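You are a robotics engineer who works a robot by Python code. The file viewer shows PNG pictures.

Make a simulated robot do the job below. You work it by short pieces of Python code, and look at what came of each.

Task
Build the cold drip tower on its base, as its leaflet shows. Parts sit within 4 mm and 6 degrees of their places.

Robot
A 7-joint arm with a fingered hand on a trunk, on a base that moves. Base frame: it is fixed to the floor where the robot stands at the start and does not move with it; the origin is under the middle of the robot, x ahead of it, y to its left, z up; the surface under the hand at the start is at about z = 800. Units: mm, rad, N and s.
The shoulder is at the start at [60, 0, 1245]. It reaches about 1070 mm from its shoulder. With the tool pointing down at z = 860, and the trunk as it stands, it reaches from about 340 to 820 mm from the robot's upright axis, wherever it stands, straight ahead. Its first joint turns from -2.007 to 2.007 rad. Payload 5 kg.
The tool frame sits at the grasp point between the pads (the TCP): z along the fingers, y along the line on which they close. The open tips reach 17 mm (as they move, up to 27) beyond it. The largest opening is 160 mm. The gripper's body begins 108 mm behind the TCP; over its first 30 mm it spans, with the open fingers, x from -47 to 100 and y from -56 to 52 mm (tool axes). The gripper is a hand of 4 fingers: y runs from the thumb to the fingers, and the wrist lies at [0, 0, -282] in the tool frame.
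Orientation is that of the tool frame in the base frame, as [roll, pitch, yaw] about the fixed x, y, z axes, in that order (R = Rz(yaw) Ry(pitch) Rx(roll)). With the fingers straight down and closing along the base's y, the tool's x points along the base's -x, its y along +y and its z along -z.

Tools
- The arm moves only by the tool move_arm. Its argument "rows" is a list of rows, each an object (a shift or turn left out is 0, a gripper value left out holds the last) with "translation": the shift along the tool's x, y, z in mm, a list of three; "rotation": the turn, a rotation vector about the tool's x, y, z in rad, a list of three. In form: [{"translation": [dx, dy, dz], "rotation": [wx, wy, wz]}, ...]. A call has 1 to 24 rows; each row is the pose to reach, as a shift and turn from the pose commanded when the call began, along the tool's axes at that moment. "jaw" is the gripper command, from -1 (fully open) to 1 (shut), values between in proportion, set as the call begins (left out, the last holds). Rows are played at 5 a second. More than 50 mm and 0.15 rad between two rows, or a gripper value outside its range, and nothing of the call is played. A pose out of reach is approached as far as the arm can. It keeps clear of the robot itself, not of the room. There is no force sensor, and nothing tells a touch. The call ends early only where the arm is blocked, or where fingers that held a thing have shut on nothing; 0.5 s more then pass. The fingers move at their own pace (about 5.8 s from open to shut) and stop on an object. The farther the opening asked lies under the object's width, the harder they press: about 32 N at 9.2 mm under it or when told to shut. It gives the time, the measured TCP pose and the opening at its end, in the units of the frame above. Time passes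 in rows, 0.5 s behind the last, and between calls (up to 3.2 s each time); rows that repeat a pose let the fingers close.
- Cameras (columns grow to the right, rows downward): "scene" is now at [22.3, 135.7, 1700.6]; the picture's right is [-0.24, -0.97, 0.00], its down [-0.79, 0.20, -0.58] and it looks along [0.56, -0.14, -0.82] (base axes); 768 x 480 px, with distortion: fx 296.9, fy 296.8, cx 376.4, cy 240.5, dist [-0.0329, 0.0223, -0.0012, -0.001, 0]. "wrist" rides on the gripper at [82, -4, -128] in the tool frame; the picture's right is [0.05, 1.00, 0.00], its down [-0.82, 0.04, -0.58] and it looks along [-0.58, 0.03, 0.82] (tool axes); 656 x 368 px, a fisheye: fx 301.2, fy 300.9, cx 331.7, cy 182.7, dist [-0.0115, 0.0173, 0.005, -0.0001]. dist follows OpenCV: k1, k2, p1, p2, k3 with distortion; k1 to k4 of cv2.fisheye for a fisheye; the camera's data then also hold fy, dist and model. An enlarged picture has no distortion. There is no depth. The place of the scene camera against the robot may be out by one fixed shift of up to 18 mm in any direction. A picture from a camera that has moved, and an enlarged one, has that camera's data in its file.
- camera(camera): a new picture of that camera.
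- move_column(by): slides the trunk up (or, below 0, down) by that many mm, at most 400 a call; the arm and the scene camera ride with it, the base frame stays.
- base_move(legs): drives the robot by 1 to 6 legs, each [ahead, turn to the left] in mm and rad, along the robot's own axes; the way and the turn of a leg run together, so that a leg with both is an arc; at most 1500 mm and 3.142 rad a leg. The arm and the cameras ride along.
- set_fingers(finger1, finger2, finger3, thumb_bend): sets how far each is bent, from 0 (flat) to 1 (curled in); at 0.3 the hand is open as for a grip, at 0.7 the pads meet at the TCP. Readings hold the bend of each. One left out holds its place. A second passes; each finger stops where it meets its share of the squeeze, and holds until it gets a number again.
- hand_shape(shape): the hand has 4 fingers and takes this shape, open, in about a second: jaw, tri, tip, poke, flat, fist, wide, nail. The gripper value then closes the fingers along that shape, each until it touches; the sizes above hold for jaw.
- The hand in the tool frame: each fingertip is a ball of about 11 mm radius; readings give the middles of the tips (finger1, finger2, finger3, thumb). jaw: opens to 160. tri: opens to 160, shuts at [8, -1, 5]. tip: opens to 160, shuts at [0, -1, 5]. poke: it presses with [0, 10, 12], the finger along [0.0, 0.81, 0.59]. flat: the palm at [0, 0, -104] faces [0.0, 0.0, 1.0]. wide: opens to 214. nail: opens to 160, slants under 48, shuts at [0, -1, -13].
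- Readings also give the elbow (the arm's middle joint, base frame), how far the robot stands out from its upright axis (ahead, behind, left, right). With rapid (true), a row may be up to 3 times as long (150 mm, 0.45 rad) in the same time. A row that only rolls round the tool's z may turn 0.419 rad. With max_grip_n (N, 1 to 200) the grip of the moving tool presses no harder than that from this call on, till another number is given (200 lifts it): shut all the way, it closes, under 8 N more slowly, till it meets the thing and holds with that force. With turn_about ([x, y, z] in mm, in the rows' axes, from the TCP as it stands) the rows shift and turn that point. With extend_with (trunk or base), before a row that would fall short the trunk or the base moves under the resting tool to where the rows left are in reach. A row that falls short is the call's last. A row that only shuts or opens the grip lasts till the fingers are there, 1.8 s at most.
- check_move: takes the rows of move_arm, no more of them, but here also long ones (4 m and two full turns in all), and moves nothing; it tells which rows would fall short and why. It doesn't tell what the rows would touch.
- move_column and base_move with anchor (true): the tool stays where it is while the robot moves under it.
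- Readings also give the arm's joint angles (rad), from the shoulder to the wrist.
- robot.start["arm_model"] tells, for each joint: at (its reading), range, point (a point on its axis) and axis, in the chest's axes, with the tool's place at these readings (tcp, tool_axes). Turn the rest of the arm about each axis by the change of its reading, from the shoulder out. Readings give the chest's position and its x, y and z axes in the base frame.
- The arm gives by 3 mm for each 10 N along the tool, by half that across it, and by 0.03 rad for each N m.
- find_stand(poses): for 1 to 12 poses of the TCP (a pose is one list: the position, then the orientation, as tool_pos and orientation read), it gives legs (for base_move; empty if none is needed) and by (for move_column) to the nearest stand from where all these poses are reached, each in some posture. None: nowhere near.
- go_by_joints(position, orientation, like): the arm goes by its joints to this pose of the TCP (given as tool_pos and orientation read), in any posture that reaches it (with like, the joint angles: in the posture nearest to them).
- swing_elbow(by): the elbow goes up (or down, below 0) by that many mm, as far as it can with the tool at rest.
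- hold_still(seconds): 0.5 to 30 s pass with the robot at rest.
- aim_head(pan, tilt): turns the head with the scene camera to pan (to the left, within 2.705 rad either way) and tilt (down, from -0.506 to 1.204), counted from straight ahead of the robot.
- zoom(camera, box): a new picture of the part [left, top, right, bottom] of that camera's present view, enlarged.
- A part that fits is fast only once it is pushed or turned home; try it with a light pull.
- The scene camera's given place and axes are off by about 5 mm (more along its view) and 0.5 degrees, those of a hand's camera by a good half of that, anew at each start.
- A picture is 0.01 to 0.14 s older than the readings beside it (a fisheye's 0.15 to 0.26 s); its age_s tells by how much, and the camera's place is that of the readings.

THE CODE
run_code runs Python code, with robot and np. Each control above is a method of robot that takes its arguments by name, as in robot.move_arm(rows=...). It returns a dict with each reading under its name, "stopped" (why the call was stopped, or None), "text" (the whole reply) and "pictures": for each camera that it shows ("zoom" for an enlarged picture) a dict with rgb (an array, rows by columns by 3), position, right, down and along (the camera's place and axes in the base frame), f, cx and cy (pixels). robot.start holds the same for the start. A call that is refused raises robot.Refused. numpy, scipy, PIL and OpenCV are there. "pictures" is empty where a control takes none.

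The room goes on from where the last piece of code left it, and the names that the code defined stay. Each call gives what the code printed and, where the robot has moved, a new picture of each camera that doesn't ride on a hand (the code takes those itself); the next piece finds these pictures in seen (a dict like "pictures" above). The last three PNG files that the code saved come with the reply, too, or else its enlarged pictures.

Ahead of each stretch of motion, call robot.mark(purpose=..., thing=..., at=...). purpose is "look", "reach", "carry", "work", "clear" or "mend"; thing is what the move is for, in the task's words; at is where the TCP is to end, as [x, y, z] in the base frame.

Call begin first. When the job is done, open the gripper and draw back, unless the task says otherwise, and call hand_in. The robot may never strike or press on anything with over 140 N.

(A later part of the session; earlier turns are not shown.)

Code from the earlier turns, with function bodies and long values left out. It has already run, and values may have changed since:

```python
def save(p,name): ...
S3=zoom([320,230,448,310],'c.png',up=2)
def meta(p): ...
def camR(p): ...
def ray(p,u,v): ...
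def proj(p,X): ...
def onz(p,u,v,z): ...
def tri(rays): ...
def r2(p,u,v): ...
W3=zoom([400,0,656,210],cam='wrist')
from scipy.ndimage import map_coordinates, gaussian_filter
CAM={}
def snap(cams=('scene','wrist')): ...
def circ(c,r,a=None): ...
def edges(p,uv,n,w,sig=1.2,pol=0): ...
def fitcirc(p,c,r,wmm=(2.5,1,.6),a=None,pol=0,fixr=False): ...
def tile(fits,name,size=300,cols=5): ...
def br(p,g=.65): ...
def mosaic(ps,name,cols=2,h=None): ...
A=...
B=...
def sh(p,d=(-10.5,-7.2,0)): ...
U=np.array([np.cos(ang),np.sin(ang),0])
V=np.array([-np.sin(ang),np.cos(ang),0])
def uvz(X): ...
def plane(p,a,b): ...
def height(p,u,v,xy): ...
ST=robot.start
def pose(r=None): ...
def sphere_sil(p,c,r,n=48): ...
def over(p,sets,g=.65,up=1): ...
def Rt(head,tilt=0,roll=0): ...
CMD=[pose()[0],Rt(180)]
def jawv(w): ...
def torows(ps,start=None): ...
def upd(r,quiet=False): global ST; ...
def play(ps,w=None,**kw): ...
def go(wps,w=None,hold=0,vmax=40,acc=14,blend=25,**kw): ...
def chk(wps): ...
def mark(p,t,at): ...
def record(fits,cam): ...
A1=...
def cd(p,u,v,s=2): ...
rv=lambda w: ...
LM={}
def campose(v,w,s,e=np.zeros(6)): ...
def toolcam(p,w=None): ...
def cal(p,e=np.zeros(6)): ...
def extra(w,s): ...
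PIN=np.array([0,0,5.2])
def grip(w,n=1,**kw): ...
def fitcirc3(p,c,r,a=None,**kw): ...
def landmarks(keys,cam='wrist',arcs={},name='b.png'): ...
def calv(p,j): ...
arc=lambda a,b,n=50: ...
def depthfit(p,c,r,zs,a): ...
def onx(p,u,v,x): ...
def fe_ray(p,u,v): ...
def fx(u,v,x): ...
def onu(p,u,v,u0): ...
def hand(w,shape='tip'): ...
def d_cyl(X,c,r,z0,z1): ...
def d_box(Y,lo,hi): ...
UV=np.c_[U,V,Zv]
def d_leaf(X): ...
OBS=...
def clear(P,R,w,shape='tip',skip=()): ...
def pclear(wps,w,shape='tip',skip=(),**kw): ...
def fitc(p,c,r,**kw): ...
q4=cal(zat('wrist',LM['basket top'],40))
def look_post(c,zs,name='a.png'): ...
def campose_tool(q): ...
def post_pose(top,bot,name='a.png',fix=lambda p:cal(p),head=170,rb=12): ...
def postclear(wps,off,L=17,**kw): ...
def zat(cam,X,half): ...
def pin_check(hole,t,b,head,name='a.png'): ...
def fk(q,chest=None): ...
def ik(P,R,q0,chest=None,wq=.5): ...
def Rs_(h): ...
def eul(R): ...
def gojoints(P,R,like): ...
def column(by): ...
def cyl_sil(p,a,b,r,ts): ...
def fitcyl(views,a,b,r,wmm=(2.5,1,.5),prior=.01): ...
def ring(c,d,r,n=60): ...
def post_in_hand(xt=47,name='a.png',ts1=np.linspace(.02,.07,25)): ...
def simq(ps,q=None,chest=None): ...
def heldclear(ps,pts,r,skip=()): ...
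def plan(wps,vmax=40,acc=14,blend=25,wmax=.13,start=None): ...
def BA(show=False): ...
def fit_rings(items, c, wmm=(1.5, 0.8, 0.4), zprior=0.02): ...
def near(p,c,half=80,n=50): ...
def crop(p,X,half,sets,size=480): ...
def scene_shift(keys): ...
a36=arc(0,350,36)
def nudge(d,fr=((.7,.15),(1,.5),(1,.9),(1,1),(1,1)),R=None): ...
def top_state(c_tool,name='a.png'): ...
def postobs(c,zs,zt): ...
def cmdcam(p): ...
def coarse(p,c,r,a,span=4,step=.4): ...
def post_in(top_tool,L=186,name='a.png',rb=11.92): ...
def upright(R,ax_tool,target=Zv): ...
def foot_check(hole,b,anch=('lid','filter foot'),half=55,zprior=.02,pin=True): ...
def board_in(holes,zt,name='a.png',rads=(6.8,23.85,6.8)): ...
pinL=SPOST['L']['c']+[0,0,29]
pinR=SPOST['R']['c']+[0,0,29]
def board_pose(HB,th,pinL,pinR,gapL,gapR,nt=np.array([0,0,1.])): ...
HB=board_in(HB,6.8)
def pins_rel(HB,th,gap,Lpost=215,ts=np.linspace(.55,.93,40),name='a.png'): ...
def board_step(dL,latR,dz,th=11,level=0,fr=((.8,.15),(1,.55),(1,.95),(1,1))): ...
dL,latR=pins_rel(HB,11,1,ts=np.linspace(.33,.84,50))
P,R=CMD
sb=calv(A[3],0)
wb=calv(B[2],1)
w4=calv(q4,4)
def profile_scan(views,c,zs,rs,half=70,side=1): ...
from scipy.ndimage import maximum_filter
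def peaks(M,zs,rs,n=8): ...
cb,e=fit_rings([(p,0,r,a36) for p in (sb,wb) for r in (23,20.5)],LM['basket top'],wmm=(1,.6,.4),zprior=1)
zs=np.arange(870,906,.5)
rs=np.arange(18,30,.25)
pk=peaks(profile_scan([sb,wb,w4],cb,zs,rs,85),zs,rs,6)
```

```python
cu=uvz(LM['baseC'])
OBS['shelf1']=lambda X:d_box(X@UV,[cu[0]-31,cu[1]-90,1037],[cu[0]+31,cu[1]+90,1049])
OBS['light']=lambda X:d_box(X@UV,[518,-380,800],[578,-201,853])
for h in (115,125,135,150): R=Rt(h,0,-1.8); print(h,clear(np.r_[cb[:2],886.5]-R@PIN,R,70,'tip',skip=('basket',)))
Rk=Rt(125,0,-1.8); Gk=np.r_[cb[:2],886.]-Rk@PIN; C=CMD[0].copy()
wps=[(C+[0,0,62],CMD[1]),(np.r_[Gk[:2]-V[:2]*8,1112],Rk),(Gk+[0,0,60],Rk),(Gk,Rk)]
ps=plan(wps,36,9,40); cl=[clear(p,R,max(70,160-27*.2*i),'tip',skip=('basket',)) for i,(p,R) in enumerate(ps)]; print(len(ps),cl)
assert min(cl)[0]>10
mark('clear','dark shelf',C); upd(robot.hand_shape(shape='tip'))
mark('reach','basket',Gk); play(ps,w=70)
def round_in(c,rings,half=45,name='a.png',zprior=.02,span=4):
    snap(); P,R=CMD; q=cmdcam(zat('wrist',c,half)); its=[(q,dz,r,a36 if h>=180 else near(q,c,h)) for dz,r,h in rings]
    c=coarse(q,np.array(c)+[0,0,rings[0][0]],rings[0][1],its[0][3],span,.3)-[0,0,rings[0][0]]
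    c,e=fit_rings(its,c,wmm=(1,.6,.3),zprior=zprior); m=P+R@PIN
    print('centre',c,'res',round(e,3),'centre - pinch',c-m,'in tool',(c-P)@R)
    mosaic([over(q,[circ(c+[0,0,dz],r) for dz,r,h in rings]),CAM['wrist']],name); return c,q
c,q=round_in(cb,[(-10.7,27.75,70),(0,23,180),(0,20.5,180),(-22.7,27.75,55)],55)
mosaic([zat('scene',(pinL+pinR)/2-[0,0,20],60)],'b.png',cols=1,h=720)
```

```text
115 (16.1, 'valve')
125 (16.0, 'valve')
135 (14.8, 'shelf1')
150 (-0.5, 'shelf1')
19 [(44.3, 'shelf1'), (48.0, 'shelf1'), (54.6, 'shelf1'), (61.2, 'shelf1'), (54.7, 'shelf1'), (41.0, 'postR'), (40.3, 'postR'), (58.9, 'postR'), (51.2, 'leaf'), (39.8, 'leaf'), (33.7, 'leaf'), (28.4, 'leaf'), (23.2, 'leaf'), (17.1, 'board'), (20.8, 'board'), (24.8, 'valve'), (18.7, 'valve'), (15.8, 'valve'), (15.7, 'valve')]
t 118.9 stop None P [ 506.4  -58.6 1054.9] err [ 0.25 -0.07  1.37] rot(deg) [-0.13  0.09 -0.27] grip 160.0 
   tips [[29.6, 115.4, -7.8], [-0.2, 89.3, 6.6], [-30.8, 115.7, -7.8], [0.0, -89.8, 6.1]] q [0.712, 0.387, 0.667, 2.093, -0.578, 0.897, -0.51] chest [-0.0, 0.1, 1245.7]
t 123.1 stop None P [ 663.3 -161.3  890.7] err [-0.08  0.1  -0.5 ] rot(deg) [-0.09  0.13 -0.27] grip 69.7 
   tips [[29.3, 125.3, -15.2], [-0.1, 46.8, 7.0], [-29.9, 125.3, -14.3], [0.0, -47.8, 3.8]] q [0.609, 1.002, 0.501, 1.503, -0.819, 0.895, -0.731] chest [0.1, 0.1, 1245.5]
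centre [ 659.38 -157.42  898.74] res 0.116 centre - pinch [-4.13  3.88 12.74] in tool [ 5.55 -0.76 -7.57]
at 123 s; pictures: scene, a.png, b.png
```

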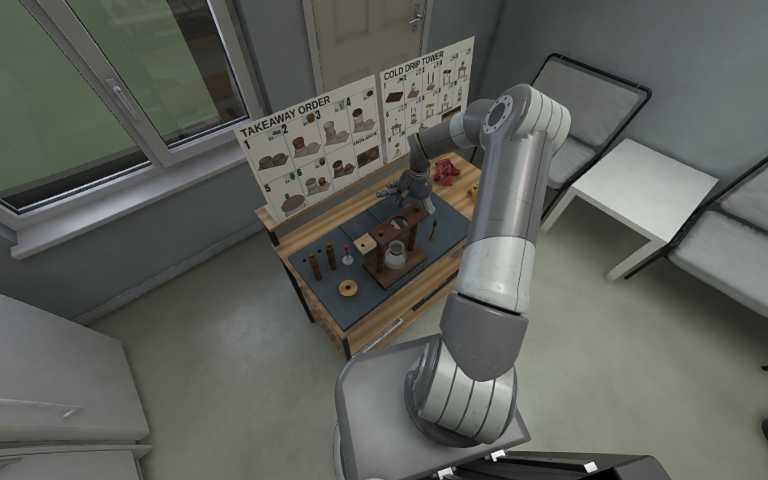

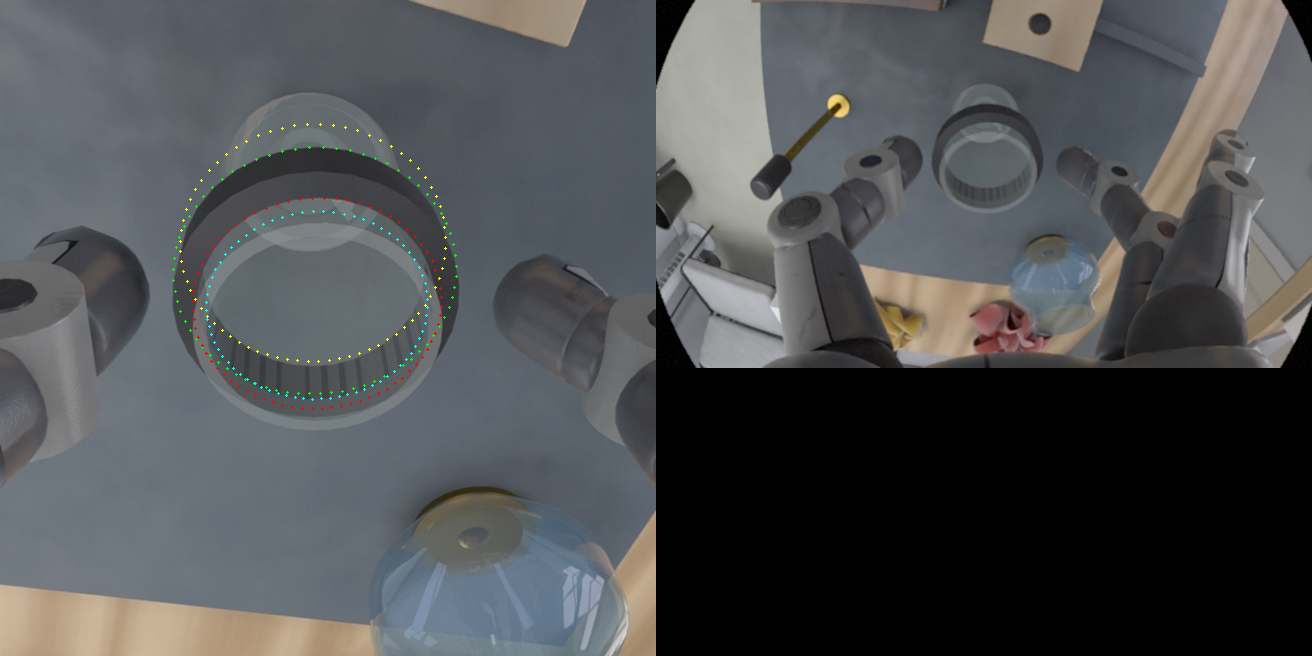

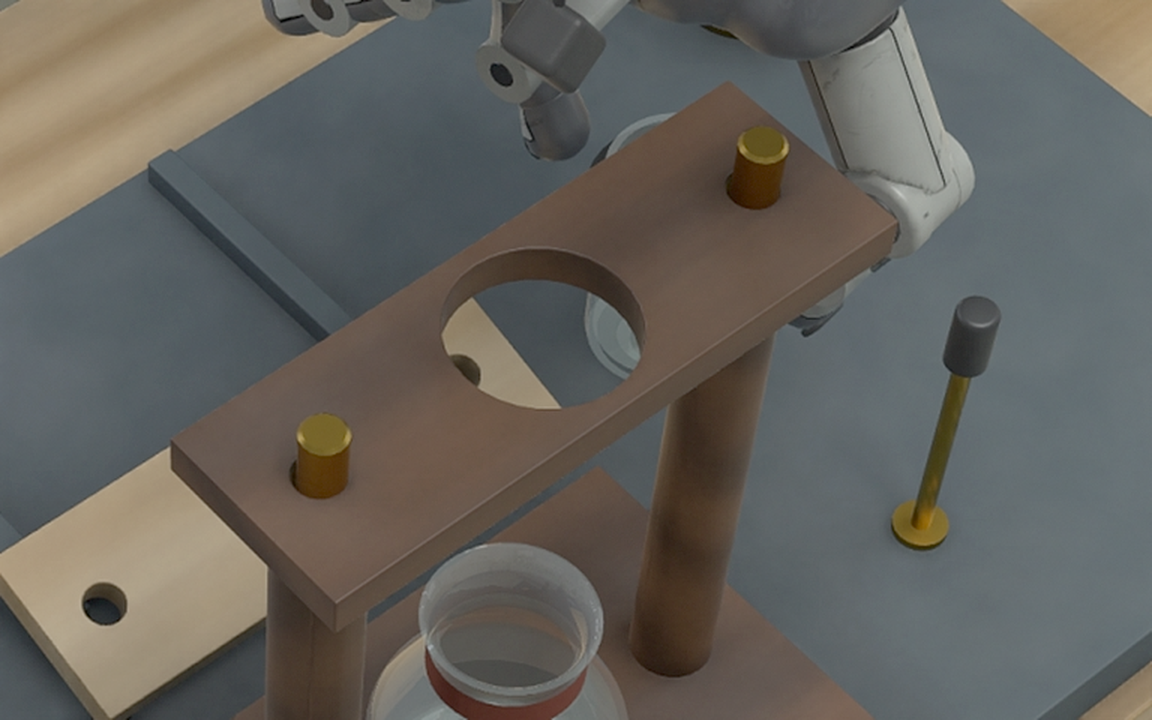

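```python
def coarse_n(items,c,span=4,step=.4):
    g=np.arange(-span,span+.01,step); X,Y=np.meshgrid(g,g); off=np.c_[X.ravel(),Y.ravel(),0*X.ravel()]; sc=0; cache={}
    for p,dz,r,a in items:
        if id(p) not in cache: cache[id(p)]=gaussian_filter(np.sqrt(p['rgb'].astype(float)+4),(1.3,1.3,0))
        im=cache[id(p)]; vals=[]
        for dr in (-.5,.5):
            uv=proj(p,(off[:,None,:]+circ(np.array(c)+[0,0,dz],r+dr,a)[None]).reshape(-1,3))
            vals.append(np.stack([map_coordinates(im[...,k],[uv[:,1],uv[:,0]],order=1,mode='nearest') for k in range(3)],-1).reshape(len(off),-1,3))
        sc=sc+np.sqrt(np.linalg.norm(vals[0]-vals[1],axis=2)).mean(1)
    return np.array(c,float)+off[sc.argmax()]
def items_of(q,c,rings): return [(q,dz,r,a36 if h>=180 else near(q,c,h)) for dz,r,h in rings]
def round_in(c,rings,half=45,name='a.png',zprior=.02,span=3):
    snap(); P,R=CMD; q=cmdcam(zat('wrist',c,half)); its=items_of(q,c,rings)
    c,e=fit_rings(its,coarse_n(its,c,span,.3),wmm=(.8,.5,.3),zprior=zprior); m=P+R@PIN
    print('centre',c,'res',round(e,3),'centre - pinch',c-m,'in tool',(c-P)@R)
    mosaic([over(q,[circ(c+[0,0,dz],r) for dz,r,h in rings]),CAM['wrist']],name); return c,q
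BR=[(-10.7,27.75,70),(0,23,180),(0,20.5,180),(-22.7,27.75,55)]
c,q=round_in(cb,BR,55); cbk=c
print('bottom',depthfit(q,c,23,np.arange(815,835,.25),near(q,c,50)))
ds,_=scene_shift(('lid','filter foot','valve foot')); cS=LM['baseC']+[0,0,198]; sS=sh(cal(zat('scene',cS,45)),ds)
FS={'C':fitcirc(sS,coarse(sS,cS,24,a36),24,wmm=(.8,.4))}
for k,p in (('L',pinL),('R',pinR)): FS[k]=fitcirc(sS,coarse(sS,p-[0,0,1],5.9,a36,2,.2),5.9,a=near(sS,p,80),wmm=(.4,.3),fixr=True)
for k,f in FS.items(): print(k,f['c'],f['r'])
print(pinL,pinR); tile(FS,'b.png')
```

```text
centre [ 661.3  -160.06  901.45] res 0.044 centre - pinch [-2.21  1.25 15.45] in tool [  2.29  -0.61 -10.28]
bottom (np.float64(829.5), np.float64(1.6767444520289405))
C [ 503.81  -58.08 1048.85] 23.886041516835494
L [ 474.17    3.1  1065.18] 5.9
R [ 531.77 -120.02 1065.15] 5.9
[ 475.06    3.06 1066.18] [ 532.61 -120.48 1066.15]
at 123 s; pictures: a.png, b.png
```

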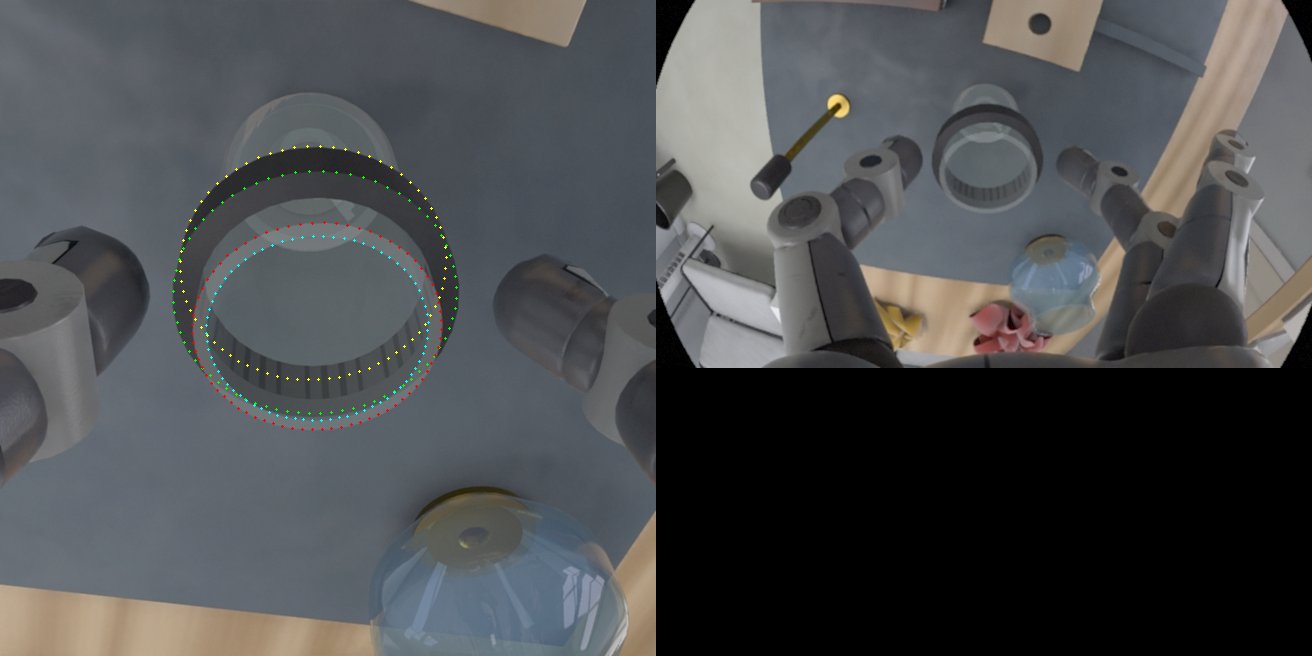

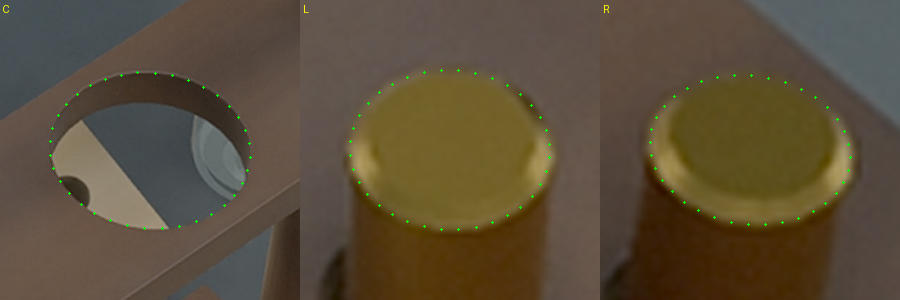

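```python
T=CMD[0]+[-2.1,1.2,1.2]
play([(T,Rk)]*3,w=46,max_grip_n=14)
c,q=round_in(cbk,BR,55,name='b.png'); ctool=(c-CMD[0])@Rk
assert 48<ST['grip_width']<57 and np.linalg.norm((c-CMD[0]-Rk@PIN)[:2])<1.6
del OBS['basket']; holeS=FS['C']['c'].copy()
Tk=holeS+[0,0,78+22]-Rk@ctool; C=CMD[0].copy()
wps=[(C+[0,0,45],Rk),(np.r_[C[:2],Tk[2]+42],Rk),(Tk+[0,0,38],Rk),(Tk,Rk)]
ps=plan(wps,36,8,30); KP=np.array([ctool+[0,0,z] for z in (20,40,60,72)])
print(len(ps),[heldclear([p],KP,26,skip=('foam',)) for p in ps],pclear(wps,55,'tip',blend=30))
assert heldclear(ps[:-4],KP,26,skip=('foam','light'))[0]>12
mark('carry','basket',Tk-[0,0,77]); play(ps)
c,q=round_in(CMD[0]+Rk@ctool,BR,70)
mosaic([zat('scene',holeS+[0,0,35],50)],'b.png',cols=1,h=720)
```

```text
t 124.1 stop None P [ 662.2 -160.5  891.8] err [ 0.92 -0.3  -0.6 ] rot(deg) [-0.09  0.13 -0.27] grip 51.8 
   tips [[31.0, 120.6, -11.0], [0.5, 35.9, 6.2], [-29.9, 125.3, -14.3], [0.3, -39.2, 3.9]] q [0.613, 0.995, 0.501, 1.513, -0.817, 0.89, -0.728] chest [0.2, 0.1, 1245.5]
centre [ 661.17 -159.98  901.87] res 0.048 centre - pinch [-0.24  0.13 14.67] in tool [ 0.25  0.34 -9.47]
20 [(20.3, 'light'), (20.3, 'light'), (22.5, 'light'), (36.6, 'light'), (63.9, 'light'), (72.8, 'shelf1'), (70.7, 'shelf1'), (71.4, 'shelf1'), (73.8, 'shelf1'), (84.7, 'shelf1'), (77.6, 'shelf1'), (56.4, 'shelf1'), (43.8, 'postR'), (33.0, 'postR'), (38.7, 'postR'), (33.8, 'shelf1'), (18.5, 'shelf1'), (6.5, 'shelf1'), (2.1, 'shelf1'), (1.9, 'shelf1')] (18.5, 'board')
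t 128.3 stop None P [ 504.3  -58.  1139.9] err [0.38 0.3  0.53] rot(deg) [-0.09  0.13 -0.27] grip 49.6 
   tips [[29.9, 95.2, 3.4], [-0.1, 34.9, 5.3], [-30.1, 94.2, 4.3], [0.1, -37.0, 4.2]] q [0.819, 0.213, 0.745, 2.04, -0.449, 1.086, -0.895] chest [-0.4, -0.8, 1245.0]
centre [ 504.08  -57.93 1149.08] res 0.062 centre - pinch [ 0.03  0.28 14.91] in tool [ 0.21  0.65 -9.69]
at 128 s; pictures: scene, a.png, b.png
```

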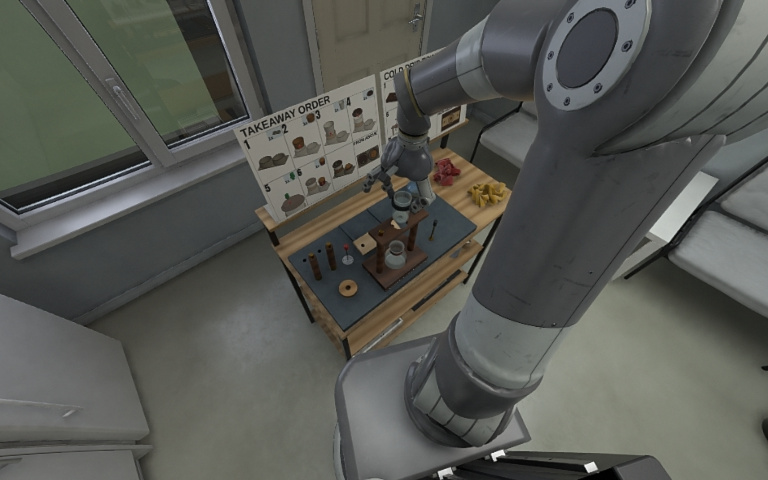

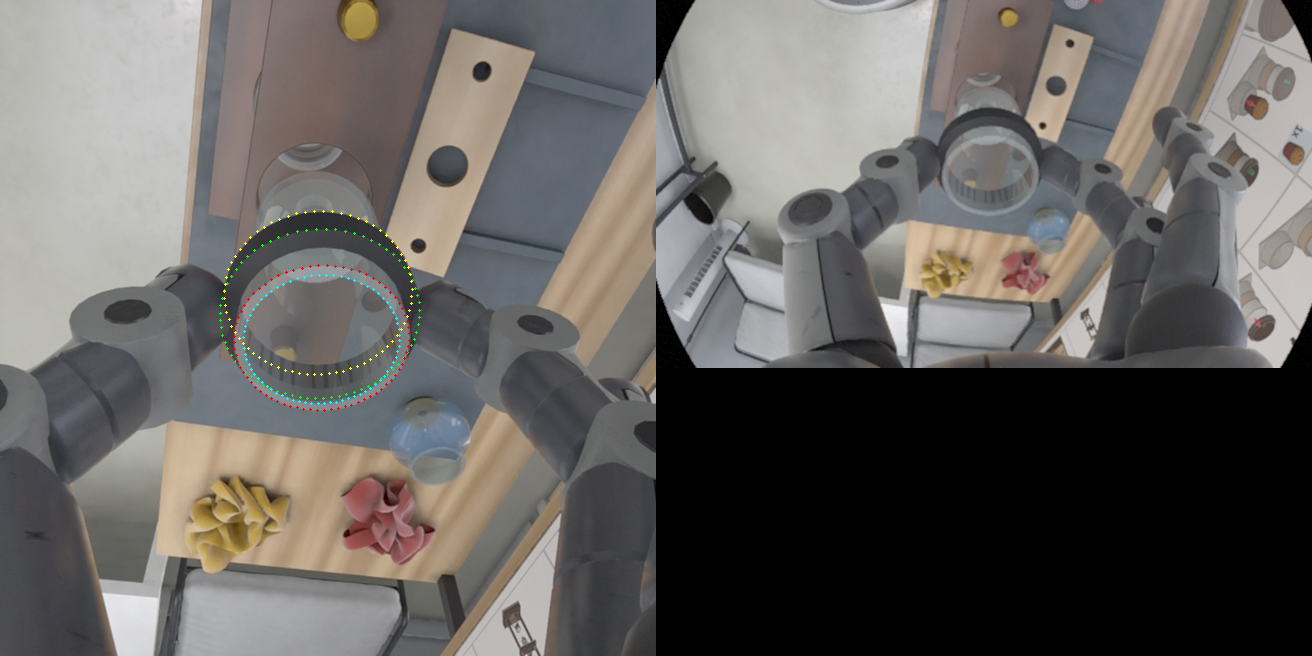

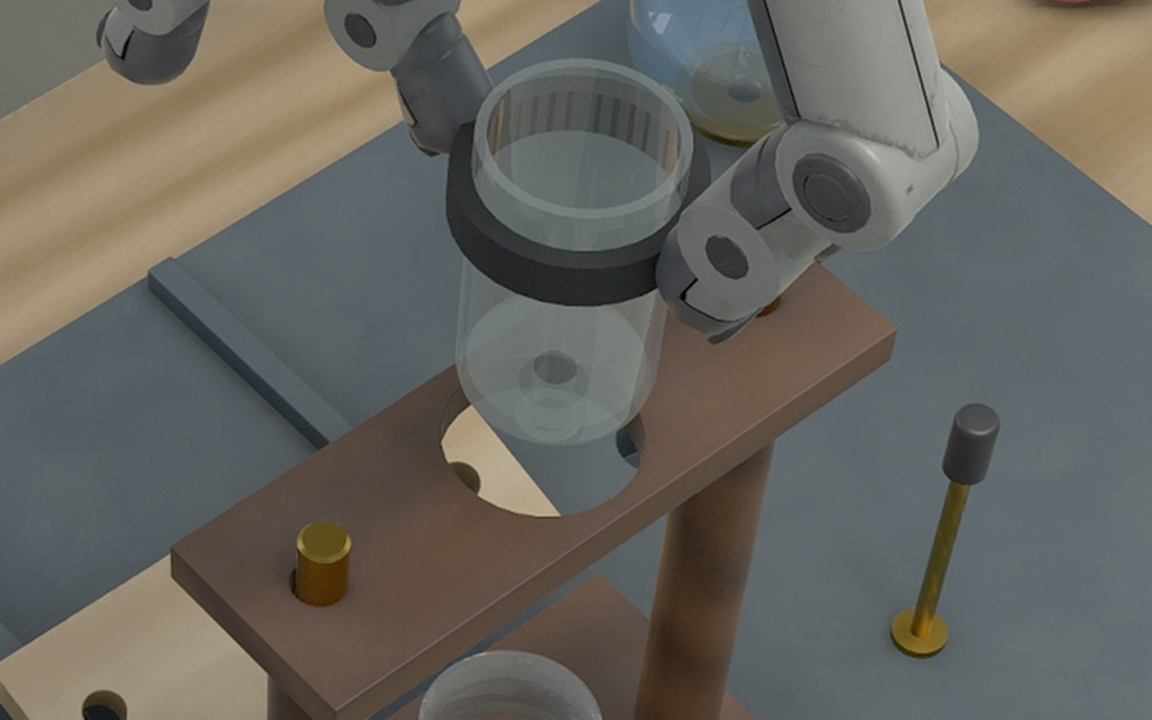

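```python
def rel_check(bot,rb,holec,rh,hw=70,hs=80,half=35,anch=('lid','filter foot','valve foot'),name='a.png',hb=75):
    snap(); ds,_=scene_shift(anch); mid=(bot+holec)/2; w=cmdcam(zat('wrist',mid,half)); s=sh(cal(zat('scene',mid,half)),ds); out=[]; ims=[]
    for p,hh in ((w,hw),(s,hs)):
        a=near(p,holec,hh); h=fitcirc(p,coarse(p,holec,rh,a,2.5,.25),rh,a=a,wmm=(.6,.3),fixr=True)['c']
        a=near(p,bot,hb); b=fitcirc(p,coarse(p,bot,rb,a,2.5,.25),rb,a=a,wmm=(.6,.3),fixr=True)['c']
        out.append(b-h); print('hole',h-holec,'part - hole',b-h); ims.append(crop(p,mid,half,[circ(b,rb),circ(h,rh)],640))
    A=[];y=[]
    for p,o in zip((w,s),out):
        d=mid-p['position']; k=d[:2]/d[2]; A+=[[1,0,-k[0]],[0,1,-k[1]]]; y+=list(o[:2])
    x=np.linalg.lstsq(np.array(A+[[0,0,.3]]),np.array(y+[0]),rcond=None)[0]; print('joint',x); mosaic(ims,name); return x
x=rel_check(c-[0,0,72],22.95,holeS,23.9,half=42)
```

```text
hole [0.52 1.6  0.  ] part - hole [ 0.05 -1.1  28.24]
hole [-0.06 -0.1   0.  ] part - hole [-2.55  0.32 28.24]
joint [ 0.34 -1.33 -3.04]
at 128 s; pictures: a.png
```

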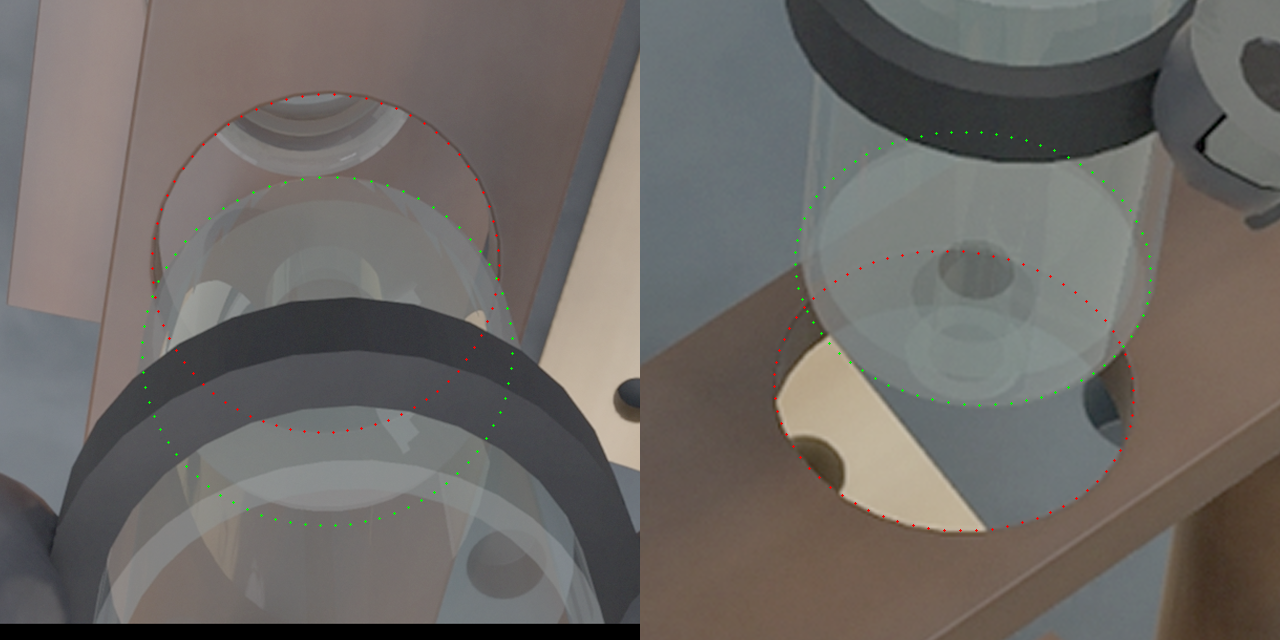

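```python
nudge([0,1.1,-32],fr=((.7,.1),(1,.32),(1,.55),(1,.72),(1,.86),(1,.99),(1,1)))
c,q=round_in(CMD[0]+Rk@ctool,BR,70)
mosaic([zat('scene',holeS+[0,0,15],45)],'b.png',cols=1,h=720)
```

```text
t 129.8 stop None P [ 504.6  -57.8 1107.5] err [ 0.68 -0.6   0.13] rot(deg) [ 0.02  0.07 -0.1 ] grip 49.6 
   tips [[29.9, 95.2, 3.4], [-0.1, 34.9, 5.3], [-30.1, 94.2, 4.3], [0.1, -37.0, 4.2]] q [0.789, 0.265, 0.723, 2.075, -0.473, 0.995, -0.824] chest [-0.4, -0.8, 1244.9]
centre [ 504.1   -56.85 1117.04] res 0.061 centre - pinch [ 0.05  0.26 14.87] in tool [ 0.18  0.66 -9.66]
at 130 s; pictures: scene, a.png, b.png
```

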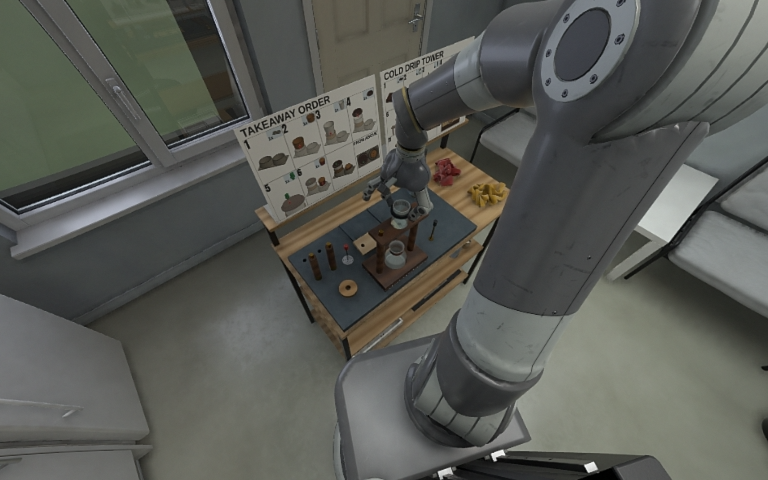

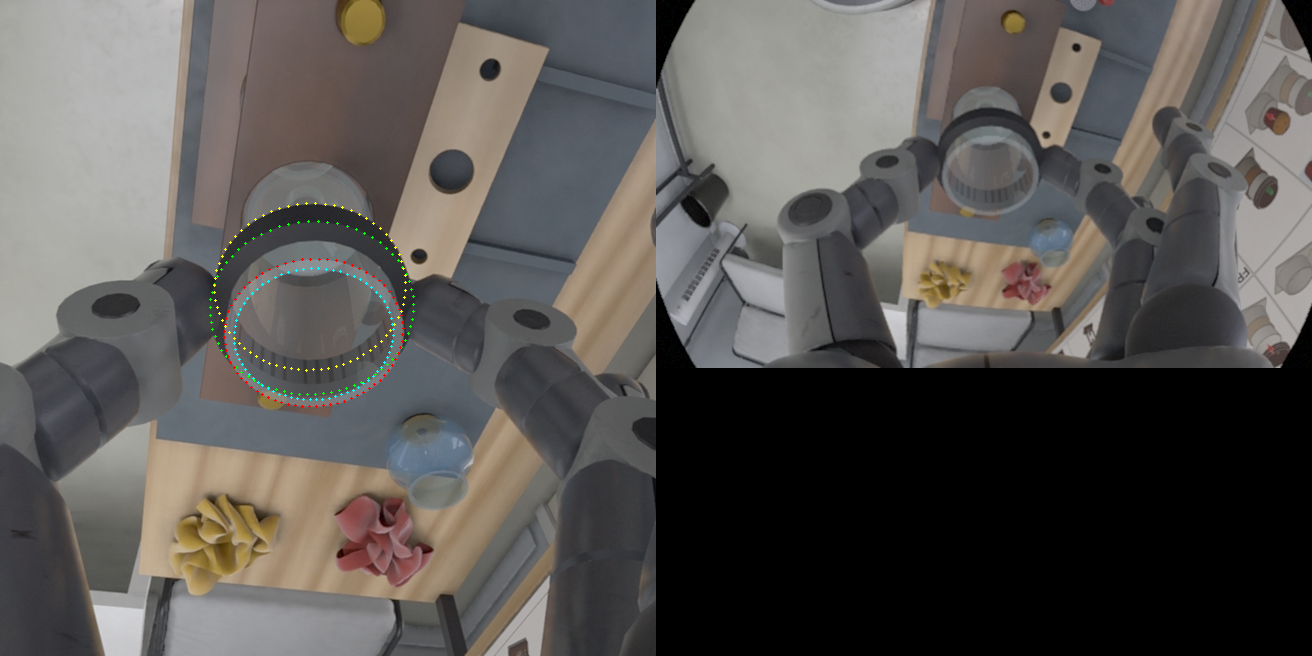

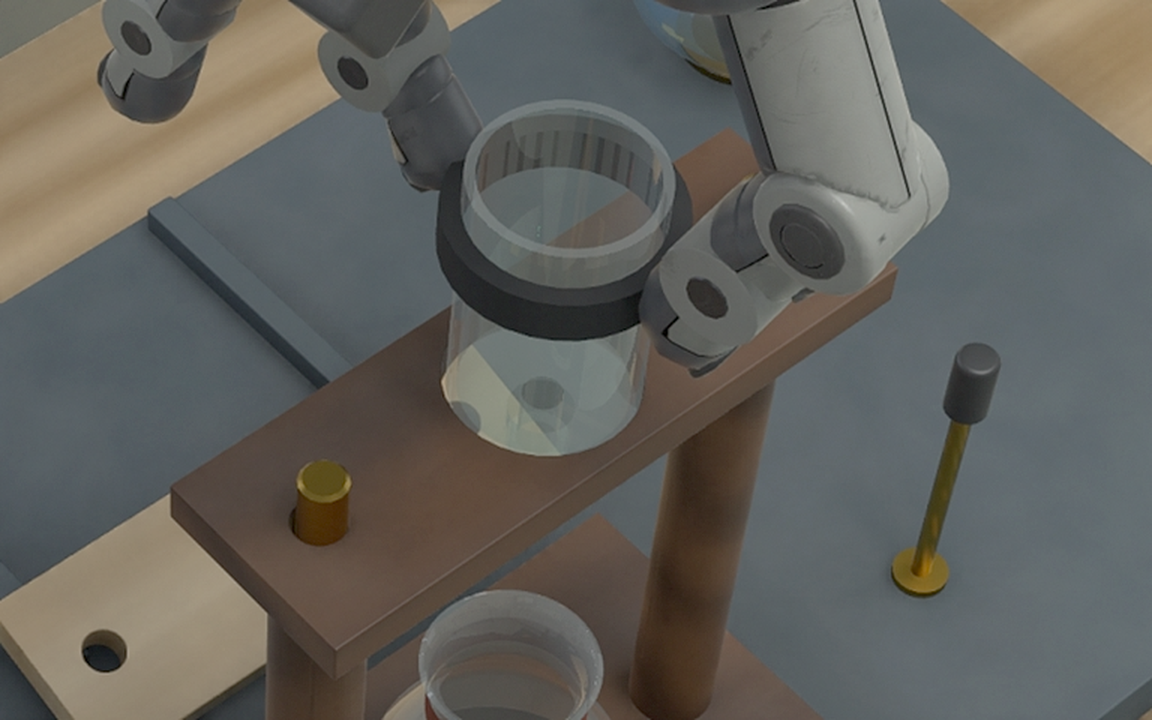

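```python
go([(CMD[0]-[0,0,41.5],Rk)],vmax=12,acc=4)
mark('clear','basket',CMD[0]-[0,0,1.5])
C=CMD[0].copy(); play([(C-[0,0,d],Rk) for d in (0,.5,1,1.5)],w=66)
c,q=round_in(holeS+[.5,1.5,22.7],BR,60); cbs=c
sf=calv(S3,0); wf=calv(A1[2],2); w1=calv(W3,1); cf=LM['filter foot']
zs=np.arange(885,920,.5); rs=np.arange(5,10,.25); pk=peaks(profile_scan([sf,wf],cf,zs,rs,85),zs,rs,3); print(cf,pk)
mosaic([crop(p,cf+[0,0,78],20,[circ([cf[0],cf[1],z],7.25,a36) for z in (897,912.5)],500) for p in (sf,wf)]+[zat('scene',holeS,45)],'b.png',cols=3,h=400)
for h in (115,125,140,155,170): R=Rt(h,0,-3); print(h,[clear(np.r_[cf[:2],908+dz]-R@PIN,R,34,'tip',skip=('filter',)) for dz in (0,60,120)])
```

```text
t 131.6 stop None P [ 504.   -56.8 1064.5] err [ 0.08  0.4  -1.37] rot(deg) [-0.11  0.05 -0.15] grip 49.6 
   tips [[29.9, 95.2, 3.4], [-0.1, 34.9, 5.3], [-30.1, 94.2, 4.3], [0.1, -37.0, 4.2]] q [0.766, 0.349, 0.71, 2.112, -0.532, 0.885, -0.712] chest [-0.5, -0.7, 1245.0]
t 133.7 stop None P [ 502.9  -57.4 1064.7] err [-1.02 -0.2   0.33] rot(deg) [-0.11  0.05 -0.15] grip 65.2 
   tips [[29.7, 125.7, -14.8], [0.1, 43.1, 6.3], [-29.7, 125.6, -15.3], [-0.1, -44.6, 4.1]] q [0.764, 0.351, 0.707, 2.112, -0.534, 0.881, -0.71] chest [-0.5, -0.8, 1245.0]
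centre [ 504.1   -55.6  1071.68] res 0.052 centre - pinch [ 0.05  1.51 12.5 ] in tool [ 1.21  1.3  -7.27]
[556.12  94.2  826.77] [(911.0, 5.0, 1.49), (897.0, 6.0, 1.37), (901.0, 8.75, 0.97)]
115 [(15.8, 'shelf1'), (9.9, 'board'), (21.3, 'leaf')]
125 [(20.6, 'shelf1'), (4.6, 'shelf1'), (18.2, 'leaf')]
140 [(19.7, 'short1'), (4.3, 'shelf1'), (20.3, 'leaf')]
155 [(7.8, 'short1'), (11.5, 'shelf1'), (28.1, 'shelf1')]
170 [(-4.2, 'short1'), (14.5, 'short2'), (36.0, 'shelf1')]
at 134 s; pictures: scene, a.png, b.png
```

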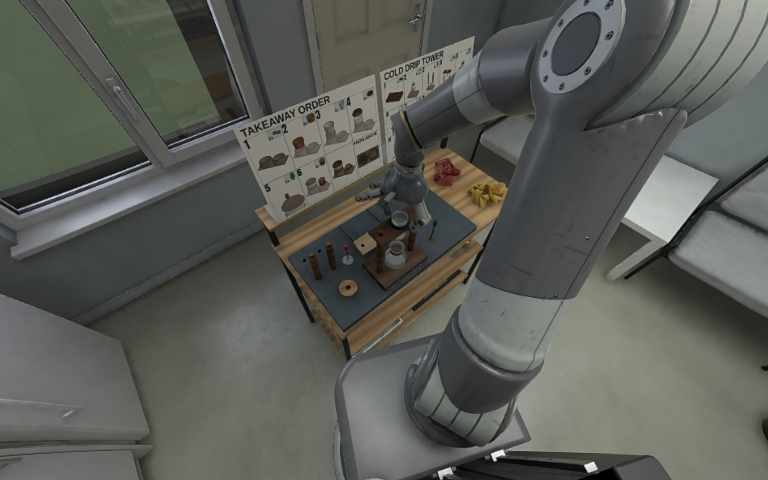

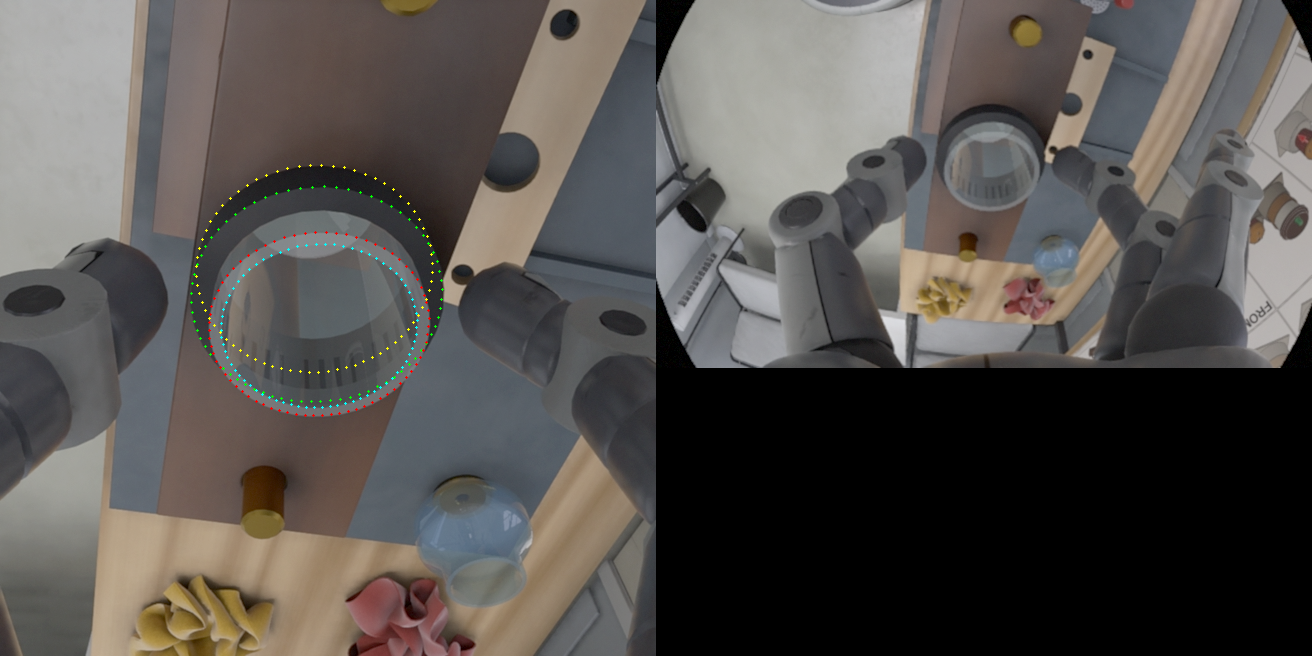

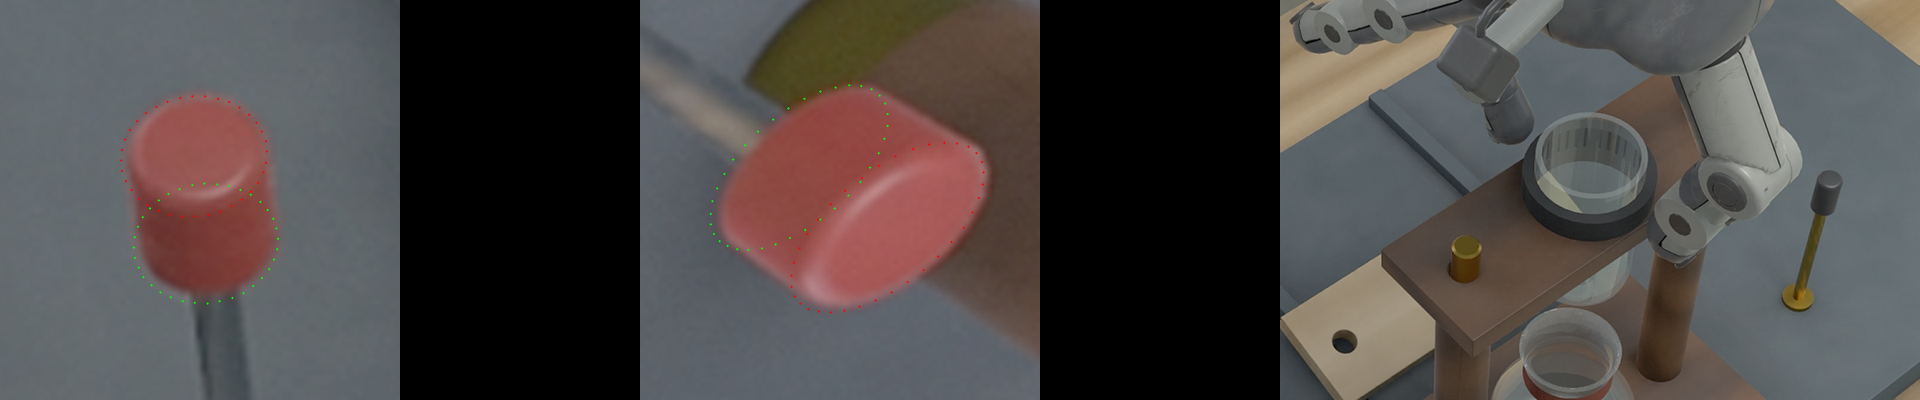

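```python
OBS['basket2']=lambda X:d_cyl(X,holeS,28,980,1072)
res=[]
for h in (115,125,135,145,155):
    for tl in (0,8,16):
        R=Rt(h,tl,-3); G=np.r_[cf[:2],908]-R@PIN
        for du,dv in ((0,0),(0,10),(10,5),(10,10),(20,5),(20,10)):
            o=U*du+V*dv; res.append((min(clear(G+[0,0,dz]+o*min(1,dz/50),R,32,'tip',skip=('filter',)) for dz in range(0,170,14)),h,tl,du,dv))
for r in sorted(res)[::-1][:8]: print(r)
```

```text
((8.9, 'board'), 115, 0, 0, 10)
((8.8, 'board'), 135, 16, 0, 10)
((8.7, 'board'), 115, 8, 0, 10)
((8.7, 'board'), 115, 8, 0, 0)
((8.5, 'shelf1'), 115, 0, 0, 0)
((8.4, 'board'), 115, 16, 0, 10)
((8.4, 'board'), 115, 16, 0, 0)
((7.7, 'short1'), 155, 0, 10, 10)
at 134 s; pictures: none, as the robot has not moved
```

```python
for dz in (0,15,30,45,60,80,100,130):
    res=[]
    for h in range(130,200,5):
        R=Rt(h,6,-3); G=np.r_[cf[:2],908]-R@PIN
        for du,dv in ((0,0),) if dz<20 else ((0,0),(8,0),(16,0),(8,-6),(8,6)):
            res.append((clear(G+[0,0,dz]+U*du+V*dv,R,32,'tip',skip=('filter',)),h,du,dv))
    print(dz,sorted(res)[::-1][:4])
```

```text
0 [((20.6, 'board'), 135, 0, 0), ((20.0, 'board'), 130, 0, 0), ((17.6, 'short1'), 140, 0, 0), ((13.7, 'short1'), 145, 0, 0)]
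15 [((13.7, 'short1'), 145, 0, 0), ((12.6, 'board'), 140, 0, 0), ((11.1, 'board'), 135, 0, 0), ((10.4, 'board'), 130, 0, 0)]
30 [((13.6, 'short1'), 160, 8, -6), ((13.0, 'short1'), 165, 16, 0), ((12.0, 'board'), 155, 8, 0), ((12.0, 'board'), 155, 8, -6)]
45 [((17.5, 'board'), 160, 8, -6), ((15.8, 'short1'), 160, 8, 0), ((15.8, 'board'), 165, 16, 0), ((15.5, 'short1'), 165, 8, -6)]
60 [((23.0, 'short1'), 170, 16, 0), ((22.1, 'shelf1'), 165, 8, -6), ((20.9, 'short1'), 165, 8, 0), ((20.8, 'short1'), 170, 8, -6)]
80 [((29.4, 'leaf'), 170, 16, 0), ((28.1, 'short2'), 175, 16, 0), ((26.0, 'short2'), 175, 8, -6), ((24.2, 'shelf1'), 170, 8, 0)]
100 [((39.9, 'short2'), 180, 16, 0), ((39.0, 'short2'), 195, 8, -6), ((38.8, 'shelf1'), 175, 16, 0), ((38.5, 'short1'), 195, 0, 0)]
130 [((66.2, 'short2'), 195, 16, 0), ((64.2, 'shelf1'), 190, 16, 0), ((61.1, 'shelf1'), 185, 16, 0), ((59.5, 'shelf1'), 195, 8, 6)]
at 134 s; pictures: none, as the robot has not moved
```

```python
def fw(dz,h,du=0,dv=0): R=Rt(h,6,-3); return (np.r_[cf[:2],907.5]-R@PIN+[0,0,dz]+U*du+V*dv,R)
C=CMD[0].copy(); w1_=[(C+[0,0,48],Rk),fw(200,168,0,-10),fw(150,175,12)]; w2_=[fw(70,170,11),fw(36,158,7,-3),fw(12,146),fw(0,143)]
p1=plan(w1_,36,9,30); p2=plan(w2_,22,6,8,wmax=.11,start=p1[-1])
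c1=min(clear(p,R,66,'tip',skip=('basket2',)) for p,R in p1[2:]); c2=min(clear(p,R,max(30,66-5.4*i),'tip',skip=('filter',)) for i,(p,R) in enumerate(p2)); print(len(p1),len(p2),c1,c2,min(clear(p,R,66,'tip') for p,R in p1[3:]))
assert c1[0]>9 and c2[0]>10
mark('reach','filter',w2_[-1][0]); play(p1); play(p2,w=30)
KR=[(0,6.95,70),(-71.7,18.7,80)]
c,q=round_in(np.r_[cf[:2],898.5],KR,45,zprior=.05)
```

```text
14 13 (36.4, 'shelf1') (11.9, 'short1') (21.5, 'basket2')
t 136.8 stop None P [ 566.8   99.  1061.4] err [ 0.39 -0.09 -1.26] rot(deg) [-0.29  0.   -0.08] grip 65.5 
   tips [[29.7, 125.7, -14.8], [0.1, 43.1, 6.3], [-29.7, 125.6, -15.3], [-0.1, -44.6, 4.1]] q [0.515, 0.513, 0.845, 1.981, -0.777, 0.88, -1.079] chest [-0.6, -0.7, 1245.2]
t 139.5 stop None P [555.3  93.7 913.3] err [-0.22 -0.61  0.64] rot(deg) [ 0.08 -0.17  0.11] grip 29.7 
   tips [[29.7, 125.7, -14.8], [0.0, 24.7, 5.9], [-29.7, 123.4, -14.8], [-0.3, -28.0, 4.4]] q [0.157, 0.703, 0.433, 2.04, -0.923, 0.518, -0.171] chest [-0.6, -0.7, 1245.4]
centre [555.75  93.41 894.84] res 0.029 centre - pinch [ -0.37  -0.79 -12.66] in tool [ 1.13 -1.51 17.74]
at 140 s; pictures: scene, a.png
```

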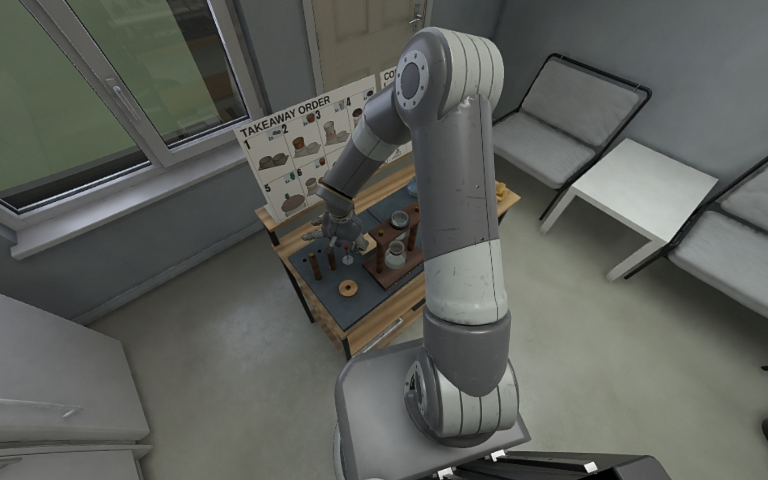

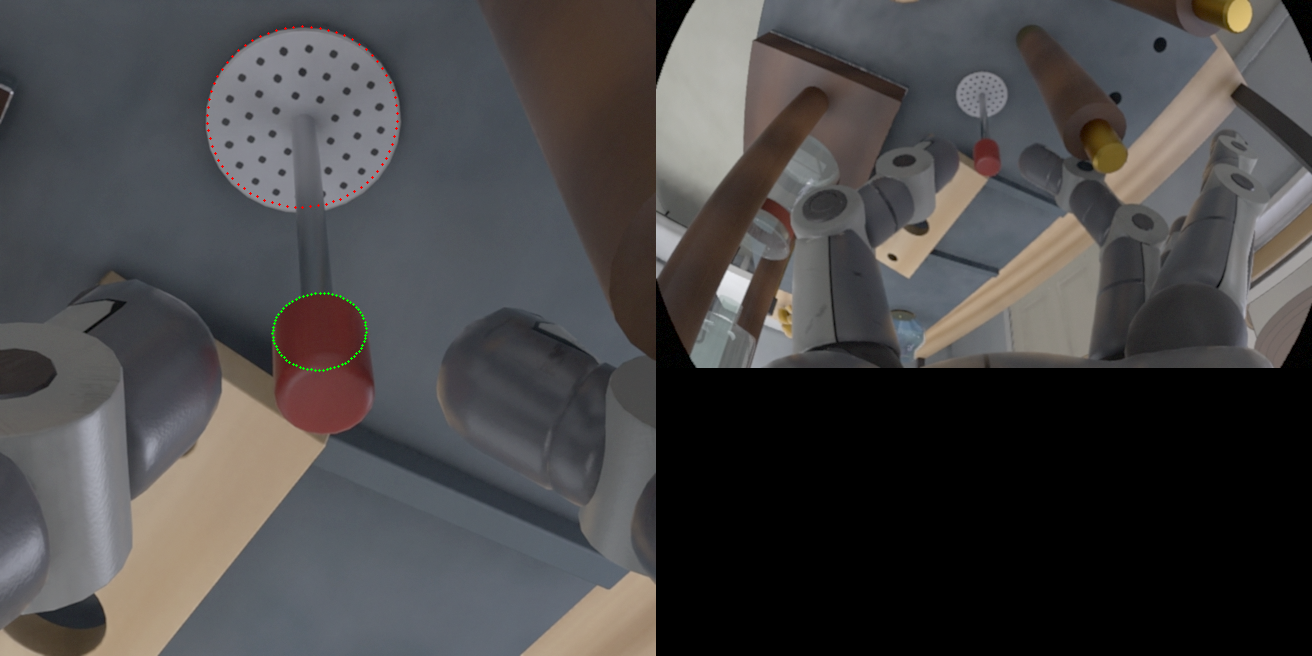

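```python
def far(p,c,half=80,n=50): return near(p,c,half,n)+np.pi
m=CMD[0]+CMD[1]@PIN; ex=CMD[1][:2,0]/np.linalg.norm(CMD[1][:2,0]); ey=CMD[1][:2,1]; F={}
for k,(z,r,fn) in {'disc':(826.3,18.6,far),'knob lo':(897.8,6.9,near),'knob hi':(912.5,6.6,far)}.items():
    c0=np.r_[cf[:2],z]; a=fn(q,c0,100 if k=='disc' else 75); F[k]=f=fitcirc(q,coarse(q,c0,r,a,3,.25),r,a=a,wmm=(.6,.3),fixr=True); d=(f['c']-m)[:2]; print(k,d,d@ex,d@ey)
tile(F,'a.png',size=400)
```

```text
disc [-0.77 -0.54] 0.29006326516626724 -0.891344632280463
knob lo [-2.08  0.19] 1.7761680460820595 -1.0974507566433256
knob hi [-1.96  0.23] 1.6989721783176719 -1.0001920981681156
at 140 s; pictures: a.png
```

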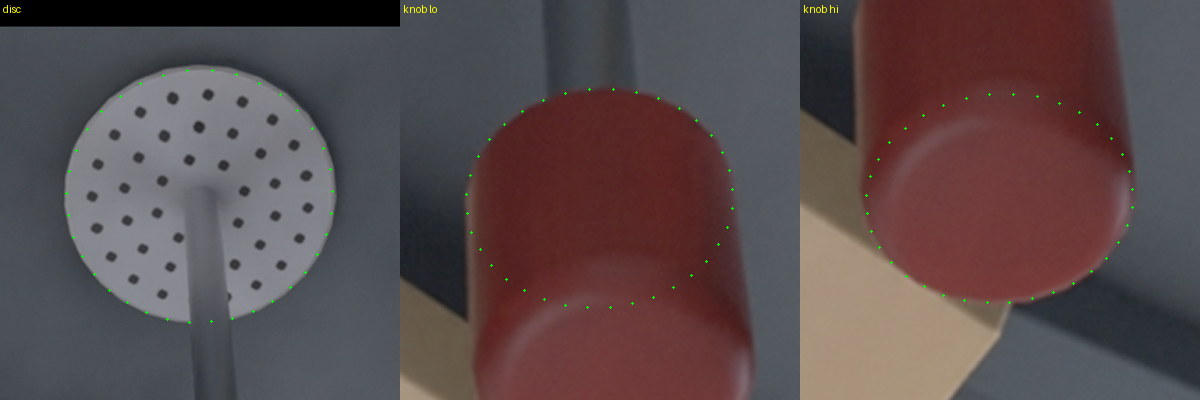

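```python
dxy=np.r_[ex*.6-ey*1.0,-.5]; Rg=CMD[1]
play([(CMD[0]+dxy,Rg)]*4,w=5,max_grip_n=9)
def filt_in(name='a.png',span=3):
    snap(); P,R=CMD; m=P+R@PIN; q=cmdcam(zat('wrist',m-[0,0,30],50)); out=[]
    for z,r,fn,sp in ((-80.7,18.6,far,span),(-10.3,6.9,near,2),(4.4,6.6,far,2)):
        c0=m+[0,0,z]; a=fn(q,c0,100 if r>10 else 75); out.append(fitcirc(q,coarse(q,c0,r,a,sp,.25),r,a=a,wmm=(.6,.3),fixr=True)); print(out[-1]['c']-m,end=' ')
    print(); mosaic([over(q,[circ(f['c'],f['r']) for f in out]),CAM['wrist']],name); return out[0]['c'],out[1]['c'],q
dc,kc,q=filt_in()
```

```text
t 140.8 stop None P [553.6  94.  912.2] err [-0.85  0.13  0.04] rot(deg) [ 0.07 -0.37  0.24] grip 10.2 
   tips [[30.5, 110.7, -3.3], [0.0, 13.6, 5.7], [-29.8, 107.4, -2.3], [0.9, -17.4, 4.2]] q [0.157, 0.702, 0.431, 2.044, -0.923, 0.515, -0.169] chest [-0.5, -0.7, 1245.3]
[  1.51   0.05 -80.7 ] [  0.94  -1.02 -10.3 ] [ 1.73 -1.58  4.4 ]
at 141 s; pictures: scene, a.png
```

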